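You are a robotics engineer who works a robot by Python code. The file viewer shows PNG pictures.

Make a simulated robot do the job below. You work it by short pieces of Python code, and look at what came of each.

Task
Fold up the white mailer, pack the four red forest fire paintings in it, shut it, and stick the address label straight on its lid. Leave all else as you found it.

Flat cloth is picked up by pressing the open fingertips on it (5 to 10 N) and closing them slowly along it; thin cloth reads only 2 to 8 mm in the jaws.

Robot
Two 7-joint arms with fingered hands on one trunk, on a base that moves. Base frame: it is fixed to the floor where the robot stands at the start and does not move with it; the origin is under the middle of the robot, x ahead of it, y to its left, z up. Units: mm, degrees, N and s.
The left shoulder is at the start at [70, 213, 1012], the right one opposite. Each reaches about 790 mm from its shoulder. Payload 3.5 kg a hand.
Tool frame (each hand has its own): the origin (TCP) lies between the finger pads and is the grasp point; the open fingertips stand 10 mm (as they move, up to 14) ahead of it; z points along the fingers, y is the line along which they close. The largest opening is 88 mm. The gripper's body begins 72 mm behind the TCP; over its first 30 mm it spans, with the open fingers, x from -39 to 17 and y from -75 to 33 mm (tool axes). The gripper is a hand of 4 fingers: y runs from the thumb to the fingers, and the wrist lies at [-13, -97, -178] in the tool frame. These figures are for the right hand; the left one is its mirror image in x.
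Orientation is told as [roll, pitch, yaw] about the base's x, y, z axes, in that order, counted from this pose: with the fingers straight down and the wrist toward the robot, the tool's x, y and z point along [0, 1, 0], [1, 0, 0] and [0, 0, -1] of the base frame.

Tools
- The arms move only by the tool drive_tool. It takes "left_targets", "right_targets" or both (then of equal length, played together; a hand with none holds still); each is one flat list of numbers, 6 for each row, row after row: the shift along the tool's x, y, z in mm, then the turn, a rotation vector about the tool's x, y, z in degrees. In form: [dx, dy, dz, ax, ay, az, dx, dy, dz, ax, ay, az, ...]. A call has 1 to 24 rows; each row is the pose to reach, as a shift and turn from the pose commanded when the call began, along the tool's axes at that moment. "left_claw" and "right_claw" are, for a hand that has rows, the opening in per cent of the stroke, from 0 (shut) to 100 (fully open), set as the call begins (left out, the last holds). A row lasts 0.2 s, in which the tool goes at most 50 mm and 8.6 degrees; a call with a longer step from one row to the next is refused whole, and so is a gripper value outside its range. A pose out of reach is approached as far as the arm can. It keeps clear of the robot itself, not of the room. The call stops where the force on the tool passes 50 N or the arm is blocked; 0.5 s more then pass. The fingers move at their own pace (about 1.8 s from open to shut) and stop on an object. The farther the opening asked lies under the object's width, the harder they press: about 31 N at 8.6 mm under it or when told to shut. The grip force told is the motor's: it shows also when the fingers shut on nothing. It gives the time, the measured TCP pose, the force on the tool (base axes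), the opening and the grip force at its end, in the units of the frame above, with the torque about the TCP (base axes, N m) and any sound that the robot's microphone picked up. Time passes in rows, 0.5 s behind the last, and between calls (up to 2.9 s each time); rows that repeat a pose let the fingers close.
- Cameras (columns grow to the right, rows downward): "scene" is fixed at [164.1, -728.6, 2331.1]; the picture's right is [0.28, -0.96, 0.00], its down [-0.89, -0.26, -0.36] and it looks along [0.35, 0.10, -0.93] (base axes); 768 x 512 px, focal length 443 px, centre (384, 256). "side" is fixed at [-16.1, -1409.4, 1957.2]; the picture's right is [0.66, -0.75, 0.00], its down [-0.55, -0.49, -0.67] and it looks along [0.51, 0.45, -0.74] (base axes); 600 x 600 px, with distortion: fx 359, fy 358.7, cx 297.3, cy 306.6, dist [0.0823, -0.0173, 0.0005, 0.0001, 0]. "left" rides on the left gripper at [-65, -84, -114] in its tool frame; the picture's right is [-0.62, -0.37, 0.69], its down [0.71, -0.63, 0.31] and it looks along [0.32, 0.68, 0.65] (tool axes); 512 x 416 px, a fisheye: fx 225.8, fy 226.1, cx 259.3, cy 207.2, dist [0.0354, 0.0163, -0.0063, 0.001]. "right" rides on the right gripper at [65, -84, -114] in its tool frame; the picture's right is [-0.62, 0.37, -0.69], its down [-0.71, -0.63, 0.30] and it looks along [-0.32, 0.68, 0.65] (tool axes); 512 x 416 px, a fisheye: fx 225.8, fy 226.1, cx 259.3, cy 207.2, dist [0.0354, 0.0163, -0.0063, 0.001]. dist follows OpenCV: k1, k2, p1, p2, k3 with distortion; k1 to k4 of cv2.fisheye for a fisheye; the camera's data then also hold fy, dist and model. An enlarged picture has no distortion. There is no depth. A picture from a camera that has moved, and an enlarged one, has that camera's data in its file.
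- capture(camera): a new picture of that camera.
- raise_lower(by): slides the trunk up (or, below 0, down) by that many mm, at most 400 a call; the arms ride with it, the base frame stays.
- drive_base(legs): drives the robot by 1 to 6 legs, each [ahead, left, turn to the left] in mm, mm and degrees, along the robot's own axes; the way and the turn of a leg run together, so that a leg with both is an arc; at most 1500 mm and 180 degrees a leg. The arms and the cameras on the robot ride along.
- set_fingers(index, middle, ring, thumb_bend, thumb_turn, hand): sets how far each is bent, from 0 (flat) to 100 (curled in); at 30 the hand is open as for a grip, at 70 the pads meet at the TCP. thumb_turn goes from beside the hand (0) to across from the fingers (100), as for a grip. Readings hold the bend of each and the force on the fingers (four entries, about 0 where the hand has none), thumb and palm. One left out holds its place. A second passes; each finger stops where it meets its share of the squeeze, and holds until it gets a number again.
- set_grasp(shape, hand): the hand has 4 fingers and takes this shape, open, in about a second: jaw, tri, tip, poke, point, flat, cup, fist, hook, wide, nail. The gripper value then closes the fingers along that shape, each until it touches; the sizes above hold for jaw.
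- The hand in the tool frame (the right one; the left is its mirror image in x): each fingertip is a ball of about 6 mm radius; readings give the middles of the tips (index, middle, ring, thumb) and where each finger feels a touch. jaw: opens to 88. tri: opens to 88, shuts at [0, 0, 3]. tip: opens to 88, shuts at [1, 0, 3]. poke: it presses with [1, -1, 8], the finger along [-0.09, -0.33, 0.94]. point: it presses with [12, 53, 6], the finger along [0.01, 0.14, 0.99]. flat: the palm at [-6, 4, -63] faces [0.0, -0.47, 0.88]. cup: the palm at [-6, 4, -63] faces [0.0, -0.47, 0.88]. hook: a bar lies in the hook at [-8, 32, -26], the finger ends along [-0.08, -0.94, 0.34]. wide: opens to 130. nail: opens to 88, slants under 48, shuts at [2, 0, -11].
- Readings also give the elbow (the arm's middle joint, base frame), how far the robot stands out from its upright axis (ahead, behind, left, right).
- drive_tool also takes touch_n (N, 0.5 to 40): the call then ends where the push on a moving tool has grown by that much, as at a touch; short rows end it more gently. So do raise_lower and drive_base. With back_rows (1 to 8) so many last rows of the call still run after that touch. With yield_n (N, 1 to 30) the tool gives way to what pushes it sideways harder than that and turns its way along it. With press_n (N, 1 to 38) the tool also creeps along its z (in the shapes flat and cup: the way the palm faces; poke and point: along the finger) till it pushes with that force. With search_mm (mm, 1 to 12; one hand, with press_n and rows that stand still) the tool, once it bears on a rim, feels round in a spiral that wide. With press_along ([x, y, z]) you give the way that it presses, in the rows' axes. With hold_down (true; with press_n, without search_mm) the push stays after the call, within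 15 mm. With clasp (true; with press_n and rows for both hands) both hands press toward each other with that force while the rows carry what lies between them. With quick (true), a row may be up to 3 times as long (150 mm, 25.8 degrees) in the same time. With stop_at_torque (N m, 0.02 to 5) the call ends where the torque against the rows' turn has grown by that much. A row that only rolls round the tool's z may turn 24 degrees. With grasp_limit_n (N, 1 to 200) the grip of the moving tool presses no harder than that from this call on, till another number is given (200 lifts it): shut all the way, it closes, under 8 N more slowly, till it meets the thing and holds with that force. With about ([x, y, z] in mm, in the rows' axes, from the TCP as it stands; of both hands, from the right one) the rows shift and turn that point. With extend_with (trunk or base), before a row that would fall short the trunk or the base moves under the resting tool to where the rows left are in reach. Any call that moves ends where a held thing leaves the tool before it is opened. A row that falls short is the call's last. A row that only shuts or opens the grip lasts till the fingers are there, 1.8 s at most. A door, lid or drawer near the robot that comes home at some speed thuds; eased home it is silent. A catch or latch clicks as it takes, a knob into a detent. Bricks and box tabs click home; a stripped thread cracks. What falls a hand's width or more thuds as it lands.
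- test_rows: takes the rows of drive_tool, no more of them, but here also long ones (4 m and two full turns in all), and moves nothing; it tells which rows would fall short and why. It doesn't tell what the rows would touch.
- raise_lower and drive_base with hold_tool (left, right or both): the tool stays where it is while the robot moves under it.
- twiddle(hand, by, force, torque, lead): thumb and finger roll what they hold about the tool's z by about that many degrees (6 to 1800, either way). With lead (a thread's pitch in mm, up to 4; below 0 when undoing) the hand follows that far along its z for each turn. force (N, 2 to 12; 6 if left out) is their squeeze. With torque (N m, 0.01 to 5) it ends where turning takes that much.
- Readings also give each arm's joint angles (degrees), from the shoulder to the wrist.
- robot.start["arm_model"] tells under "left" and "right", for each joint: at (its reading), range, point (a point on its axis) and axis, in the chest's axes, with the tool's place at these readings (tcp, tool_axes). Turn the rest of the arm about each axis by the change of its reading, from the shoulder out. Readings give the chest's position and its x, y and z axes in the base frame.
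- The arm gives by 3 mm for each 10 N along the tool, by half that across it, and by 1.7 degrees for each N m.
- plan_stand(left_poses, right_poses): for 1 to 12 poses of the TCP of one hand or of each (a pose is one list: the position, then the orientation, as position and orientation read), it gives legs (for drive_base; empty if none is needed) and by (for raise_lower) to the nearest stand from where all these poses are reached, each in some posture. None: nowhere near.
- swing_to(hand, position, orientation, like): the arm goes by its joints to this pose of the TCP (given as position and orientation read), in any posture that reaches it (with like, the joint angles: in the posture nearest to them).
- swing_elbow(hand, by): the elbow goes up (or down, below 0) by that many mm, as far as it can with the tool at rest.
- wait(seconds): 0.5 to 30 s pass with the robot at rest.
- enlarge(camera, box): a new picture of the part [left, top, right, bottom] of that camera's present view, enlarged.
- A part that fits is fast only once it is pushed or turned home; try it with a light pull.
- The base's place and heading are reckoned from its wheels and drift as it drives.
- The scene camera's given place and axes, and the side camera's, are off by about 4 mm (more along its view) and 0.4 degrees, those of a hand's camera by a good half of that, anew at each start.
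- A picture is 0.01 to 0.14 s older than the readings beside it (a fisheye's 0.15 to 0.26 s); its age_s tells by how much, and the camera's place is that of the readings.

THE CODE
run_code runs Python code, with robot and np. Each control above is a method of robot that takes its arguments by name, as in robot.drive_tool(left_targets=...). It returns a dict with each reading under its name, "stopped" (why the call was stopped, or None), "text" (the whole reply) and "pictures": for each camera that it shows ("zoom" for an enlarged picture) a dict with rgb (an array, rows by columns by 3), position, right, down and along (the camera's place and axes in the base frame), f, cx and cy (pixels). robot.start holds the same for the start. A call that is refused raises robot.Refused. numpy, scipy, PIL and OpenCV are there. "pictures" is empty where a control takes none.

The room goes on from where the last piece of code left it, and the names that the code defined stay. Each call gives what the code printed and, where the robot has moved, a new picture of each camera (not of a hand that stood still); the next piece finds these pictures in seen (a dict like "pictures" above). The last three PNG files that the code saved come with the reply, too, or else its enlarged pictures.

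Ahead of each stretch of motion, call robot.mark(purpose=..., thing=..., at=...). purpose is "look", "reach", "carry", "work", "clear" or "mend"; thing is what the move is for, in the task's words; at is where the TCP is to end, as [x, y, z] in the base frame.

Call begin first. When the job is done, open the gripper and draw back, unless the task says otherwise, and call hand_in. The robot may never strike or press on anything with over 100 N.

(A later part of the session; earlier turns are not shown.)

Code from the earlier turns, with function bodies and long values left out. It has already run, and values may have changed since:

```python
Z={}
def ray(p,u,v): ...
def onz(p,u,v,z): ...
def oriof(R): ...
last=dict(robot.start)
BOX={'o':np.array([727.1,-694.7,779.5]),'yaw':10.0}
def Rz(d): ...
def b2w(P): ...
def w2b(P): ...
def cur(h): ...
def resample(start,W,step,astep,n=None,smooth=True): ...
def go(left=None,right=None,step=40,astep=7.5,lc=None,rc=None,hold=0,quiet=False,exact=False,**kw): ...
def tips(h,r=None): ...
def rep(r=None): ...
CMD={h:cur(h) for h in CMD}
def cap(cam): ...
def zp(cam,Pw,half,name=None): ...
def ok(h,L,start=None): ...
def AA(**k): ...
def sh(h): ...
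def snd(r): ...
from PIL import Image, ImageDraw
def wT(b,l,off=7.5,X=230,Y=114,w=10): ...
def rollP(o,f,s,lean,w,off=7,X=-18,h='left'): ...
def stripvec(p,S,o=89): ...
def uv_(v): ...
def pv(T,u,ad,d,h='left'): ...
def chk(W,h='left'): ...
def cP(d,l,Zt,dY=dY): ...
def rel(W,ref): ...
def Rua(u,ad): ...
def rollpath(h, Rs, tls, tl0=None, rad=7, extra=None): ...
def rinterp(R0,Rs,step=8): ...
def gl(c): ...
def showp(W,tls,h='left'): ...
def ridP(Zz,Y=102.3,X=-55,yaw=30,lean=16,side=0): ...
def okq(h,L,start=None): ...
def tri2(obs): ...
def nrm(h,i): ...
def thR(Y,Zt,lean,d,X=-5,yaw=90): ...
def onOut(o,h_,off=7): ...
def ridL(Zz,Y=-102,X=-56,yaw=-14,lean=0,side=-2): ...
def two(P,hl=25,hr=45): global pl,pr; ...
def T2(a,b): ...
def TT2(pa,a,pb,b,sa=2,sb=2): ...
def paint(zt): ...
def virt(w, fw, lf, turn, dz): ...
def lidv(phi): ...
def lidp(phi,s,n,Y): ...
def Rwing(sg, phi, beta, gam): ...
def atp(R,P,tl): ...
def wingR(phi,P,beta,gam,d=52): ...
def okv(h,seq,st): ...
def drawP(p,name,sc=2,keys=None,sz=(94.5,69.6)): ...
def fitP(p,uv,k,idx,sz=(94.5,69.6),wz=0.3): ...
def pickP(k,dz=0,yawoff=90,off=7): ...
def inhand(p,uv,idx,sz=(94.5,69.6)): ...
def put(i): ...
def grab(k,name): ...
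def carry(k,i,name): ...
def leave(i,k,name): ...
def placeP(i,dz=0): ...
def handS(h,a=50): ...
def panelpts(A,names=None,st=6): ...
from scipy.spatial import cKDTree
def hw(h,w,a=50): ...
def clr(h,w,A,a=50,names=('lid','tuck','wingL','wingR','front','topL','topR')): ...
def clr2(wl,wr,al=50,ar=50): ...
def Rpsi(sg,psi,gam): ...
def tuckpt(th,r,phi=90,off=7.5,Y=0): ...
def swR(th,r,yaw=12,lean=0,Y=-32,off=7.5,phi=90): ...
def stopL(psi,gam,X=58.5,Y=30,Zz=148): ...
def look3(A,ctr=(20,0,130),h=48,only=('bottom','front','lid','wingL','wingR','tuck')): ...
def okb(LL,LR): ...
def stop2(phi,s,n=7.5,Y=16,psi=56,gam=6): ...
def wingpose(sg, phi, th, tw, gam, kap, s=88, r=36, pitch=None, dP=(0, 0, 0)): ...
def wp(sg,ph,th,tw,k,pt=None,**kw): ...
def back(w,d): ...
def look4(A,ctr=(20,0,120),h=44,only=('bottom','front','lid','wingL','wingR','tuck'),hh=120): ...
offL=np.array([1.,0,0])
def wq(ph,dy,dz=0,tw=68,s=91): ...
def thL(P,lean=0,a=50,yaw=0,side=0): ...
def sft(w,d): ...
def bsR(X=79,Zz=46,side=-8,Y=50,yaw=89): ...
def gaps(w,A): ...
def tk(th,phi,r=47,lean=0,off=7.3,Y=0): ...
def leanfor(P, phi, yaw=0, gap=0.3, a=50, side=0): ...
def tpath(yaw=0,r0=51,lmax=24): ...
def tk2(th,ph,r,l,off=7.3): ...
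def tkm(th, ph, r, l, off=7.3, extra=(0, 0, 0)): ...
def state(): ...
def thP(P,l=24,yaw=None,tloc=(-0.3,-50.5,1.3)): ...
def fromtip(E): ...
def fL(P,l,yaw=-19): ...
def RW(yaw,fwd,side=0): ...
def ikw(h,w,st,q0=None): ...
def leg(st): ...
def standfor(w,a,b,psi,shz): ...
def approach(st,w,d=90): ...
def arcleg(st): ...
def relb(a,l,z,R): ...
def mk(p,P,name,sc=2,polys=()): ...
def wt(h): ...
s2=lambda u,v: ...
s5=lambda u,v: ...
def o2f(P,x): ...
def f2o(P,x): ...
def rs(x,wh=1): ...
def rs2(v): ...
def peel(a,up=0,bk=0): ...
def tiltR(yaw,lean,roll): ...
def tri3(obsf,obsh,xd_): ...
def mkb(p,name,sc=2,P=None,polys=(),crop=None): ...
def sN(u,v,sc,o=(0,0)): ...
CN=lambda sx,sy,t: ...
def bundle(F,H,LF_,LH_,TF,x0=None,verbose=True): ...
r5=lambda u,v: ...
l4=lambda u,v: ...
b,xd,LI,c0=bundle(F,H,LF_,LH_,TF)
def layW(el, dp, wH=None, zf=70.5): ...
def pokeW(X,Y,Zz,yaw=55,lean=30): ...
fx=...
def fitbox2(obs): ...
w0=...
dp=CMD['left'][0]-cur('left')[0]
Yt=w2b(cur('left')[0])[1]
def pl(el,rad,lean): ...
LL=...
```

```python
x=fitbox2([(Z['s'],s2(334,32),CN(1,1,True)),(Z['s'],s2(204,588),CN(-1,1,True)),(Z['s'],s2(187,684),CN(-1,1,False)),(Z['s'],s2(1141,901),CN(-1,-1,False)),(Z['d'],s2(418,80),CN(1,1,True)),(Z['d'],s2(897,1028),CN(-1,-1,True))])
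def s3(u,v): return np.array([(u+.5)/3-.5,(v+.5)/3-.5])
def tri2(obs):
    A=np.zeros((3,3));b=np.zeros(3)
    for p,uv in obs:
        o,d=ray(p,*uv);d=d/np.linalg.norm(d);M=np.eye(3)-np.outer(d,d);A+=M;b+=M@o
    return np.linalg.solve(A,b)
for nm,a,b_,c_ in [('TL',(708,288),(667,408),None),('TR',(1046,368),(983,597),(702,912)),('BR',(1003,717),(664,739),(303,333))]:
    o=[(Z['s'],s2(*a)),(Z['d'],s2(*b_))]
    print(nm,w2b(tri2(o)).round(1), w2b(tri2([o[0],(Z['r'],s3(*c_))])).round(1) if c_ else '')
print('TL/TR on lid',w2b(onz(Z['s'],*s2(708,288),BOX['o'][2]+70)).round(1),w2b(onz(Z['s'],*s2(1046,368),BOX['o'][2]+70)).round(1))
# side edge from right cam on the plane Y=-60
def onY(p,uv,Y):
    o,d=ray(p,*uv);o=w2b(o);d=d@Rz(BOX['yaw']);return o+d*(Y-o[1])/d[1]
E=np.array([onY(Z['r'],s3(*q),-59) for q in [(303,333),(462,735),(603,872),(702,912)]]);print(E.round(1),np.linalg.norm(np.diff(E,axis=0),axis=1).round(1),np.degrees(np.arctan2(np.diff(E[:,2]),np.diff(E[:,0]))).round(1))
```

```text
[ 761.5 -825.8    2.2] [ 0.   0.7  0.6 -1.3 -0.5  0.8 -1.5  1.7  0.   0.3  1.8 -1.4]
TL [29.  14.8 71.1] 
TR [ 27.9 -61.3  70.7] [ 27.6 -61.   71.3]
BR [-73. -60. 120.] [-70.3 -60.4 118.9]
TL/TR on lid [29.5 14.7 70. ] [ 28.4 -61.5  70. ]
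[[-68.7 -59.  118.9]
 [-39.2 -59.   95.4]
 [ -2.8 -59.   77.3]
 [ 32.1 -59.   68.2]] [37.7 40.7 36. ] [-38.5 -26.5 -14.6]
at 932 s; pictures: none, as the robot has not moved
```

```python
BOX['o']=np.array([761.5,-825.8,799.8]);BOX['yaw']=2.2
print(w2b(cur('left')[0]),oriof(Rz(-BOX['yaw'])@cur('left')[1]),w2b(CMD['left'][0]),oriof(Rz(-BOX['yaw'])@CMD['left'][1]),offL)
for nm,a in [('TL',(708,288)),('TR',(1046,368))]: print(nm,w2b(onz(Z['s'],*s2(*a),BOX['o'][2]+70.3)).round(1))
YL=-19.
def LW(X,Zz,lean,Y=YL,yaw=0.): return b2w([X,Y,Zz]),RW(BOX['yaw']+yaw,lean)
def labpts(T,angs):
    P=[np.array([T[0]-3*np.cos(np.radians(angs[0])),T[2]+3*np.sin(np.radians(angs[0]))])]
    for a in angs: P.append(P[-1]+38*np.array([np.cos(np.radians(a)),-np.sin(np.radians(a))]))
    P=np.array(P);Q=np.vstack([np.linspace(P[i],P[i+1],12) for i in range(3)])
    return np.array([[q[0],T[1]+y,q[1]] for q in Q for y in np.linspace(-38,38,15)]),P
def clab(wr,T,angs):
    P,rr=hw('right',wr,70);return round(float((cKDTree(labpts(T,angs)[0]).query(P)[0]-rr).min()),1)
for lean,X,Zz,angs in [(62,-25,149,(30,44.5,48)),(66,-29.5,142,(26,41,45)),(72,-37,131,(18,34,38))]:
    w=LW(X,Zz,lean);wr=pokeW(58,-28,105,57,30)
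    print(lean,okq('left',resample(CMD['left'],[w],30,6)),clab(wr,w2b(w[0]),angs),clr2(w,wr,70,70),labpts(w2b(w[0]),angs)[1][-1])
for lean,X,Zz in [(62,-48.3,86.3),(56,-47,88.5),(66,-49.5,85)]:
    w=LW(X,Zz,lean);print(lean,okq('left',resample(CMD['left'],[LW(-30,140,lean),w],30,6)),clr('left',w,AA(),70),[ (yw,x,clr2(w,pokeW(x,-19,69,yw,30),70,70)) for yw in (57,75) for x in (39,10,0,-8)])
```

```text
[-70.3 -21.2 117.5] [  0.5 -56.   -0.3] [-70.9 -20.4 119.3] [  0.  -56.    0.2] [1. 0. 0.]
TL [27.8 16.3 70.3]
TR [ 27.  -59.9  70.3]
62 every row is in reach 13.2 28 [57.8 76.6]
66 every row is in reach 13.9 32 [57.5 74.9]
72 every row is in reach 15.1 40 [57.7 75.5]
62 every row is in reach {'tuck': (8, 39), 'front': (4, 39), 'z': 17} [(57, 39, 19), (57, 10, -5), (57, 0, -10), (57, -8, -9), (75, 39, 25), (75, 10, 1), (75, 0, -7), (75, -8, -9)]
56 every row is in reach {'tuck': (13, 39), 'front': (9, 39), 'z': 23} [(57, 39, 12), (57, 10, -8), (57, 0, -10), (57, -8, -8), (75, 39, 19), (75, 10, -5), (75, 0, -10), (75, -8, -8)]
66 every row is in reach {'tuck': (5, 39), 'front': (1, 39), 'z': 14} [(57, 39, 23), (57, 10, -2), (57, 0, -7), (57, -8, -10), (75, 39, 31), (75, 10, 5), (75, 0, -2), (75, -8, -8)]
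at 932 s; pictures: scene, side
```

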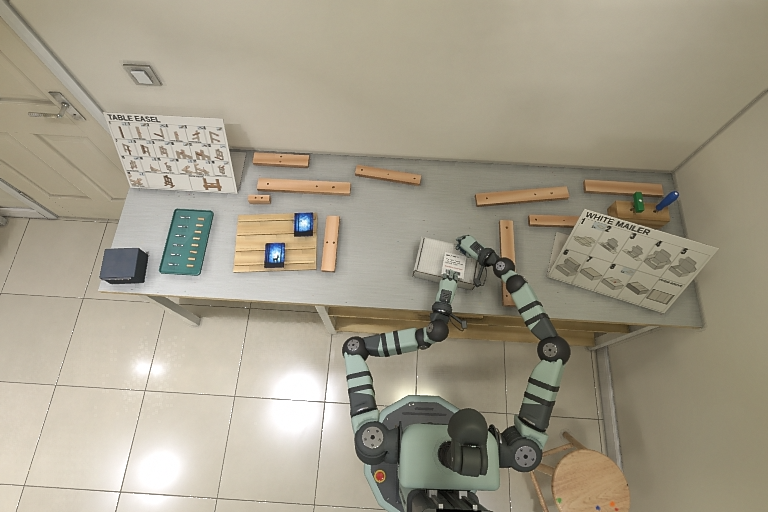

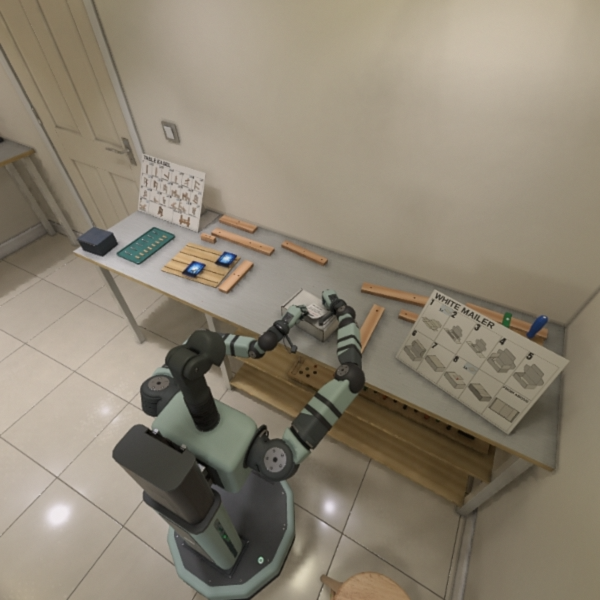

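```python
def clab(wr,T,angs):
    P,rr=hw('right',wr,6);return round(float((cKDTree(labpts(T,angs)[0]).query(P)[0]-rr).min()),1)
for lean,X,Zz,angs in [(62,-25,149,(30,44.5,48)),(66,-29.5,142,(26,41,45))]:
    w=LW(X,Zz,lean);wr=pokeW(58,-26,102,57,30)
    print(lean,clab(wr,w2b(w[0]),angs),clr2(w,wr,6,6))
for lean,X,Zz in [(62,-48.3,86.3),(56,-47,88.5),(66,-49.5,85)]:
    w=LW(X,Zz,lean);print(lean,[clr('left',w,AA(),a) for a in (6,12,18)],[ (yw,x,clr2(w,pokeW(x,-19,69,yw,30),6,6),clr2(w,pokeW(x,-19,69,yw,30),20,6)) for yw in (57,75) for x in (39,10,0,-8)])
for yw in (57,66,75,85): print(yw,okq('right',resample(CMD['right'],[pokeW(58,-26,102,yw,30),pokeW(39,-19,69,yw,30),pokeW(-45,-19,68,yw,30)],30,6)))
print(last['left_bend'],last['right_bend'],last['right_fingertips'])
```

```text
62 10.3 46
66 12.9 49
62 [{'lid': (3, 39), 'tuck': (5, 40), 'front': (5, 41), 'z': 39}, {'lid': (-2, 39), 'tuck': (0, 40), 'front': (2, 41), 'z': 39}, {'lid': (-6, 39), 'tuck': (-5, 40), 'front': (-3, 40), 'z': 39}] [(57, 39, 45, 41), (57, 10, 26, 18), (57, 0, 19, 13), (57, -8, 14, 10), (75, 39, 61, 54), (75, 10, 37, 30), (75, 0, 27, 20), (75, -8, 19, 12)]
56 [{'lid': (5, 39), 'tuck': (9, 40), 'front': (10, 41)}, {'lid': (1, 39), 'tuck': (4, 40), 'front': (5, 40)}, {'lid': (-4, 39), 'tuck': (-1, 40), 'front': (0, 40)}] [(57, 39, 46, 39), (57, 10, 24, 17), (57, 0, 17, 11), (57, -8, 12, 9), (75, 39, 60, 51), (75, 10, 35, 27), (75, 0, 25, 17), (75, -8, 17, 9)]
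66 [{'lid': (2, 39), 'tuck': (3, 40), 'front': (3, 41), 'z': 24}, {'lid': (-3, 39), 'tuck': (-2, 40), 'front': (0, 41), 'z': 24}, {'lid': (-7, 40), 'tuck': (-7, 40), 'front': (-4, 40), 'z': 24}] [(57, 39, 46, 43), (57, 10, 28, 20), (57, 0, 21, 14), (57, -8, 15, 11), (75, 39, 63, 56), (75, 10, 38, 32), (75, 0, 28, 22), (75, -8, 20, 14)]
57 every row is in reach
66 every row is in reach
75 every row is in reach
85 right hand would fall short: row 4, 5, 6 (row 4: the arm is stretched; short by 6.0 mm and 5.0 degrees; another posture of the arm reaches the last pose; with extend_with the robot looks for a place from which the rows are in reach)
[71.0, 71.0, 100.0, 70.0, 100.0] [74.0, 93.0, 95.0, 100.0, 100.0] [[3.0, -6.2, -0.3], [-7.4, -3.9, -39.6], [-20.5, -6.4, -46.0], [5.4, -2.0, -33.2]]
at 932 s; pictures: scene, side
```

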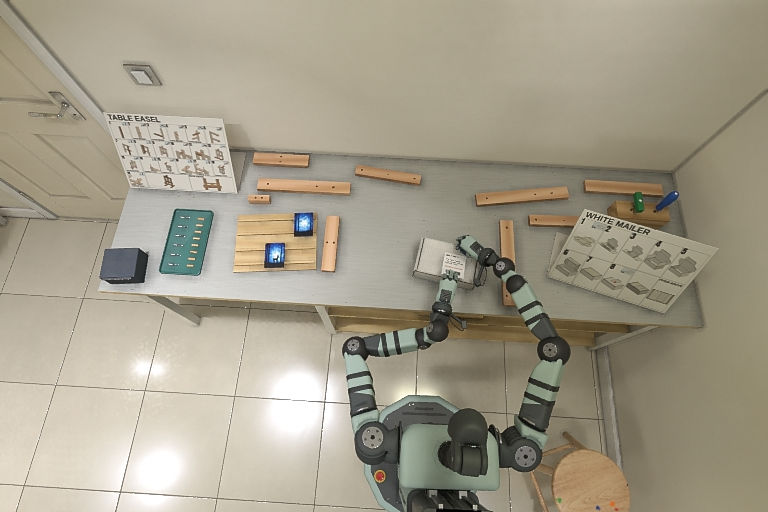

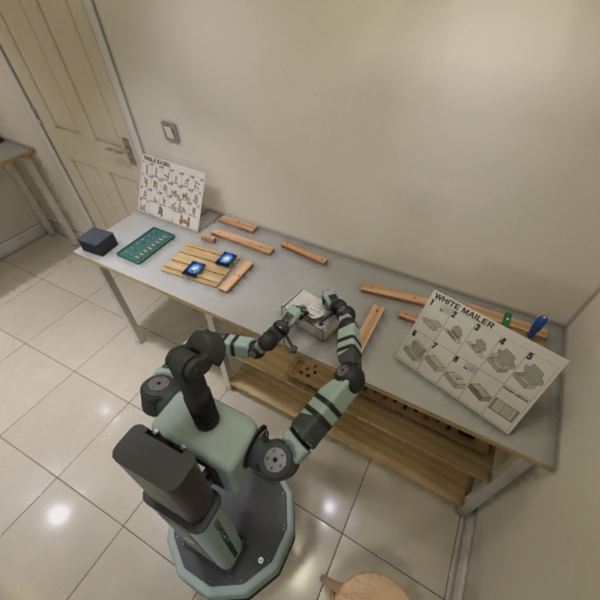

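```python
robot.mark(purpose='mend',thing='address label',at=LW(-25,150,62)[0].tolist())
WL=[LW(-67,126,57,-20.5,.3),LW(-61,137,59,-20,.5),LW(-54,146,61,-19.5,.6),LW(-45,151,62,-19,.6),LW(-36,152,62,-19,.6),LW(-29,151,62,-19,.6),LW(-26,150.3,62,-19,.6),LW(-25,150,62,-19,.6)]
p0=w2b(cur('right')[0]+cur('right')[1]@np.array([1,-1,8.]));print(p0)
WR=[pokeW(*(p0+(np.array([58,-26,104.])-p0)*f),57,30) for f in (.15,.4,.65,.85,.96,1,1,1)]
if ok('left',WL) and ok('right',WR):
    r=go(left=WL,right=WR,exact=True,hold=2)
    Z['s']=fx(zp('scene',o2f(b2w((-5,-10,70)),xd),32));mkb(Z['s'],'s.png',2,wt('left'))
    Z['d']=fx(zp('side',o2f(b2w((-5,-10,85)),xd),28));mkb(Z['d'],'d.png',2,wt('left'))
    Z['r']=cap('right');Image.fromarray(Z['r']['rgb']).resize((1536,1248),Image.LANCZOS).save('r.png')
```

```text
[ 52.3 -18.9  72.5]
t 935.1 stopped: None ["left joints allow a turn about the tool's z of: [170.0, -160.0]", "right joints allow a turn about the tool's z of: [90.0, -20.0]"]
  left [-24.4 -18.5 149.1] [  0.4 -62.2  -0.2] F [ 0.1 -0.5  0.9] w 0.0 ff [3.5, 3.8, 0.0, 0.0, 6.8, 0.1] q [  74   16  103   97  -38   58 -139] dcmd [ 0.6  0.5 -0.9]
  right [ 58.9 -27.2 108.4] [  0.1 -29.8  56.8] F [-0.1  0.4  1.1] w 0.0 ff [0.1, 0.0, 0.0, 0.0, 0.0, 0.0] q [115  21  53  57   3 -24 -61] dcmd [ 1.8  2.  -3. ]
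at 935 s; pictures: scene, right, left, side, s.png, d.png, r.png
```

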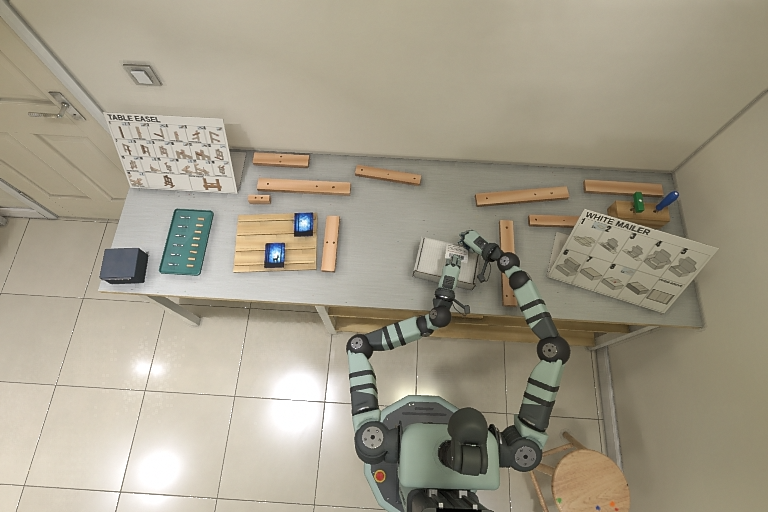

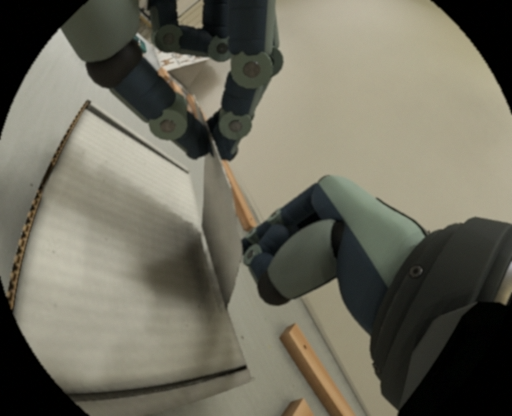

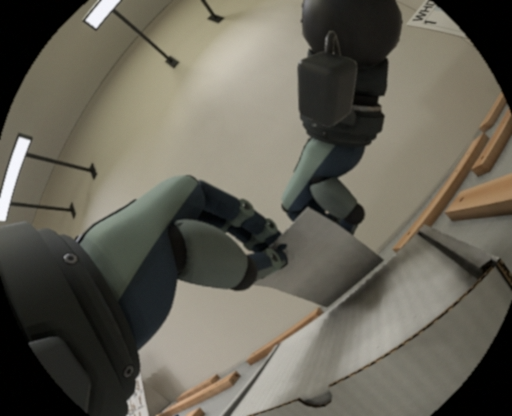

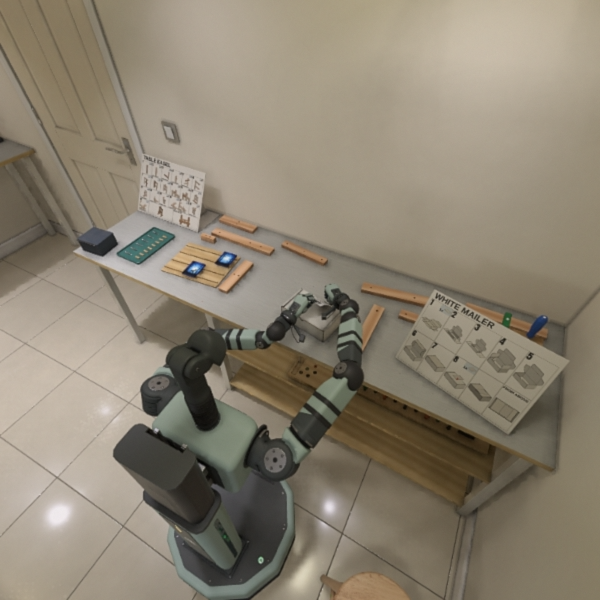

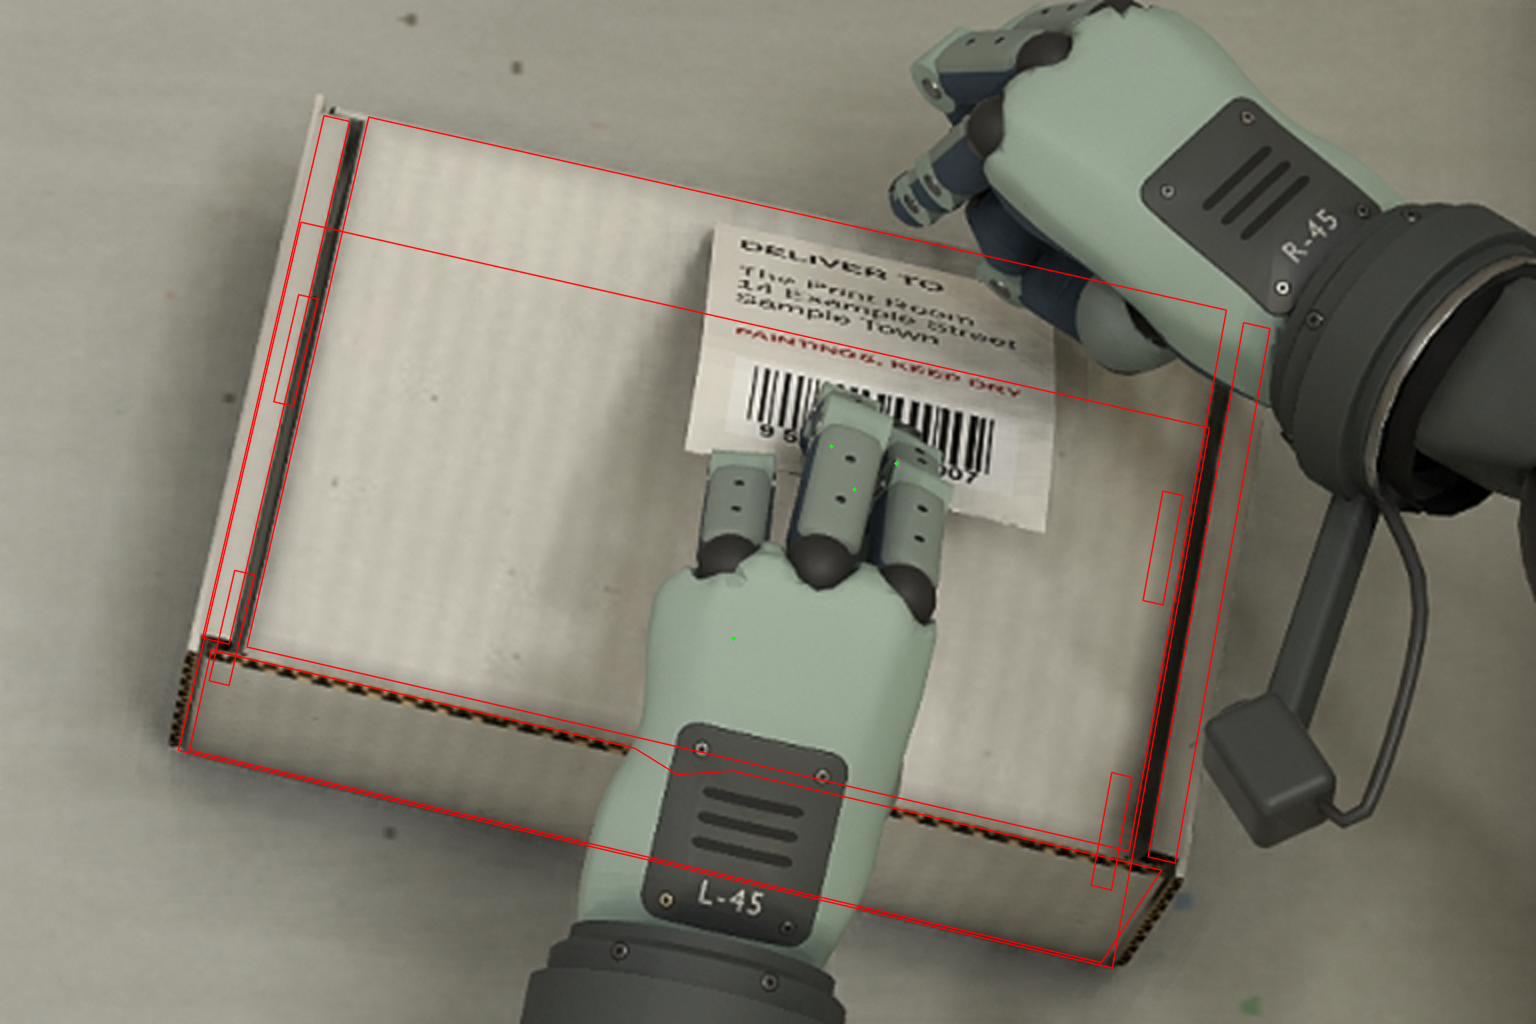

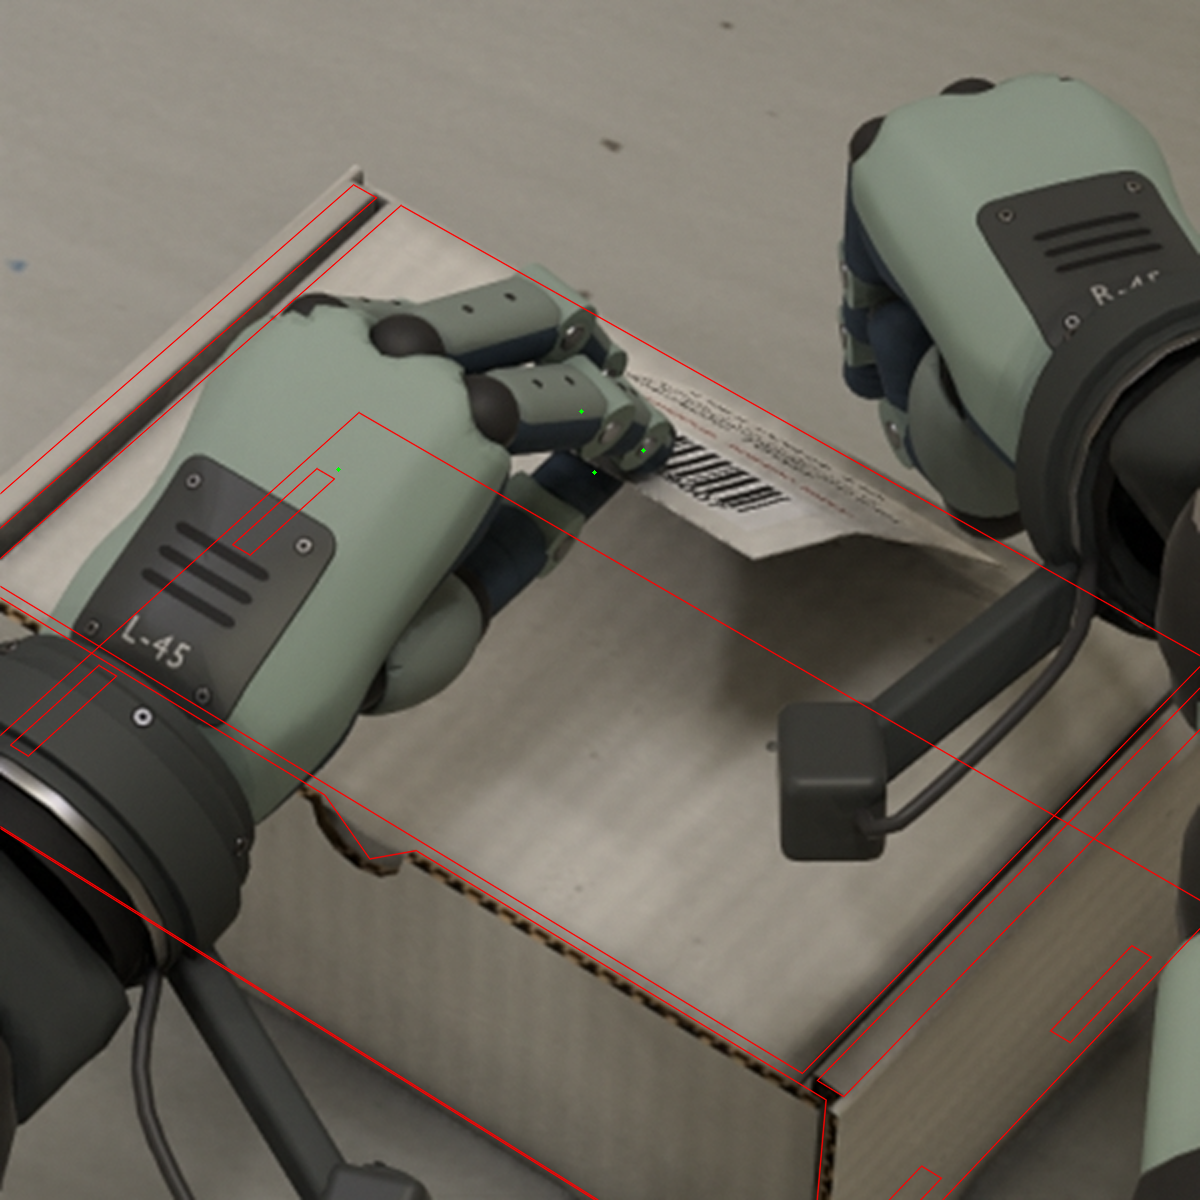

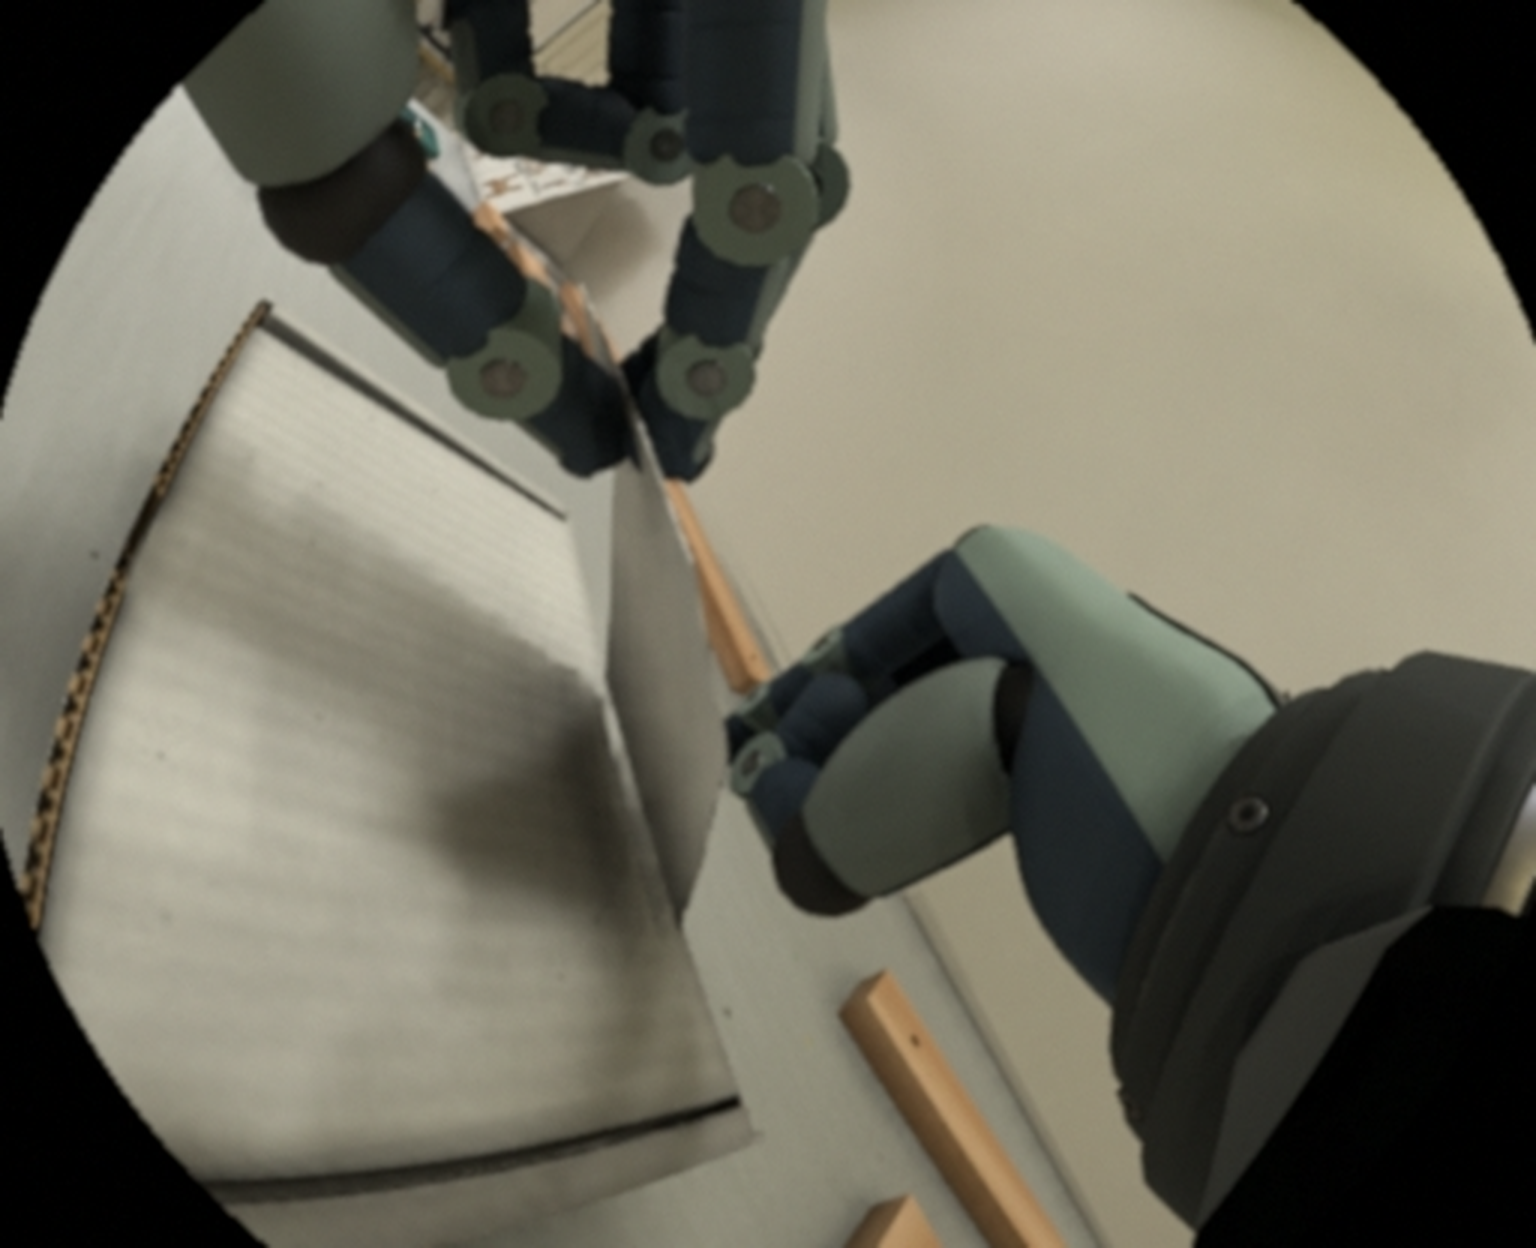

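```python
Z['l']=cap('left');Image.fromarray(Z['l']['rgb']).resize((1536,1248),Image.LANCZOS).crop((600,500,1536,1248)).save('l.png')
x=fitbox2([(Z['s'],s2(319,95),CN(1,1,True)),(Z['s'],s2(189,650),CN(-1,1,True)),(Z['s'],s2(170,745),CN(-1,1,False)),(Z['s'],s2(1126,964),CN(-1,-1,False)),(Z['s'],s2(1183,878),CN(-1,-1,True))])
print('TL s+r',w2b(tri2([(Z['s'],s2(714,223)),(Z['r'],s3(607,688))])).round(1),'s+l',w2b(tri2([(Z['s'],s2(714,223)),(Z['l'],np.array([326,307.]))])).round(1))
print('TR d+r',w2b(tri2([(Z['d'],s2(1005,568)),(Z['r'],s3(683,925))])).round(1),'d+l',w2b(tri2([(Z['d'],s2(1005,568)),(Z['l'],np.array([383,260.]))])).round(1))
print('BR',w2b(tri2([(Z['s'],s2(1045,532)),(Z['d'],s2(755,559))])).round(1))
```

```text
[ 762.1 -825.9    2.3] [-0.   0.5  0.8 -1.3  0.1  1.1 -1.3  1.2  0.3 -1.4]
TL s+r [60.  16.3 73.6] s+l [55.9 17.7 78.4]
TR d+r [ 50.2 -61.   83.8] d+l [ 55.3 -57.9  77.5]
BR [-29.1 -57.7 150.6]
at 935 s; pictures: l.png
```

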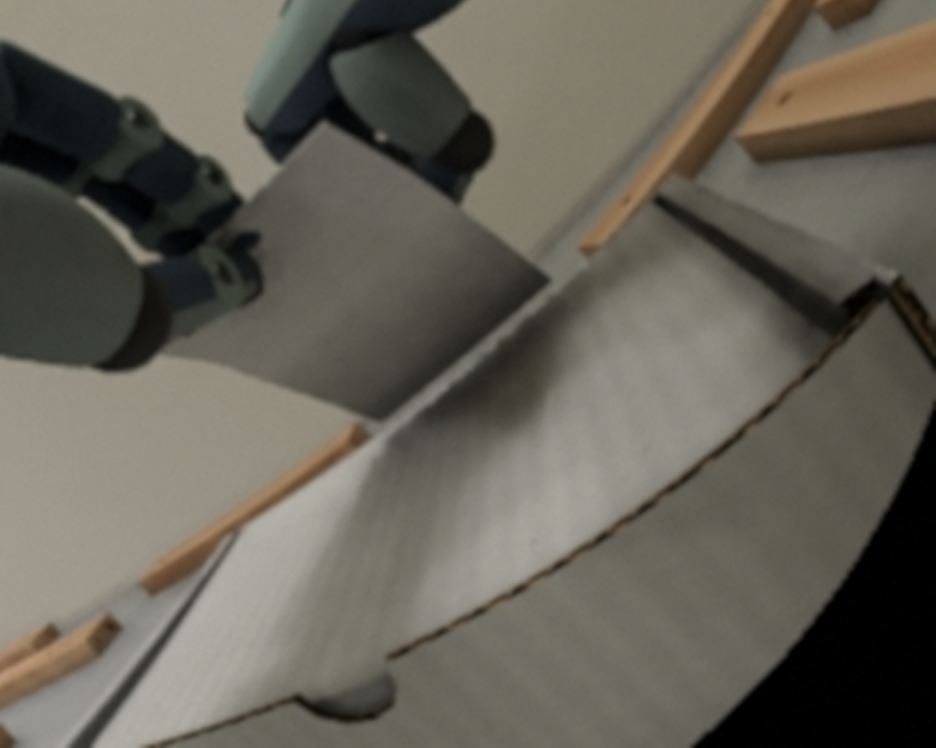

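```python
def arcW(h,lean,XF=58.4):
    a=np.radians(92-lean);X=XF-33.2*np.cos(a)-np.sqrt(75.4**2-(h-33.2*np.sin(a))**2)
    return LW(X-0.6,70.5+h+0.9,lean,-19,.6)
WL=[LW(-23.6,147.5,62,-19,.6),LW(-22.6,144,62,-19,.6),arcW(69,62),arcW(65,61.5),arcW(59,61),arcW(52,60),arcW(44,59),arcW(36,58),arcW(29,57),arcW(23.5,56.4),arcW(20,56),arcW(18.5,56)]
print([w2b(w[0]).round(1).tolist() for w in WL])
f=np.array([0,0,.03,.08,.16,.28,.42,.58,.74,.88,.97,1])
WR=[pokeW(*(np.array([58,-26,104.])*(1-k)+k*np.array([38,-21,82.])),57,30) for k in f]
print([clr2(a,b,6,6) for a,b in zip(WL,WR)],clr('left',WL[-1],AA(),6))
robot.mark(purpose='carry',thing='address label',at=WL[-1][0].tolist())
if ok('left',WL) and ok('right',WR):
    r=go(left=WL,right=WR,exact=True)
    Z['s']=fx(zp('scene',o2f(b2w((-5,-10,70)),xd),32));mkb(Z['s'],'s.png',2,wt('left'))
    Z['d']=fx(zp('side',o2f(b2w((-5,-10,85)),xd),28));mkb(Z['d'],'d.png',2,wt('left'))
    Z['r']=cap('right');Image.fromarray(Z['r']['rgb']).resize((1536,1248),Image.LANCZOS).save('r.png')
```

```text
[[-23.6, -19.0, 147.5], [-22.6, -19.0, 144.0], [-25.2, -19.0, 140.4], [-28.8, -19.0, 136.4], [-33.3, -19.0, 130.4], [-37.4, -19.0, 123.4], [-40.8, -19.0, 115.4], [-43.1, -19.0, 107.4], [-44.1, -19.0, 100.4], [-44.5, -19.0, 94.9], [-44.5, -19.0, 91.4], [-44.5, -19.0, 89.9]]
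[45, 44, 46, 48, 51, 51, 50, 49, 48, 48, 47, 47] {'lid': (7, 39), 'tuck': (11, 40), 'front': (11, 41)}
t 938.0 stopped: None ["left joints allow a turn about the tool's z of: [170.0, -100.0]", "right joints allow a turn about the tool's z of: [100.0, -40.0]"]
  left [-44.8 -18.6  89.4] [ -0.1 -56.5   0.5] F [-1.  -0.8  1.8] w 0.0 ff [3.3, 4.4, 0.0, 0.0, 7.1, 0.0] q [  70   18   99  101  -43   62 -142] dcmd [-0.4  0.4 -0.5]
  right [ 39.5 -23.   87.2] [  0.1 -29.8  56.8] F [ 0.   0.  -0.3] w 0.0 ff [0.0, 0.1, 0.0, 0.1, 0.0, 0.0] q [116  24  52  67   2 -17 -62] dcmd [ 2.4  1.1 -2.2]
at 938 s; pictures: scene, right, left, side, s.png, d.png, r.png
```

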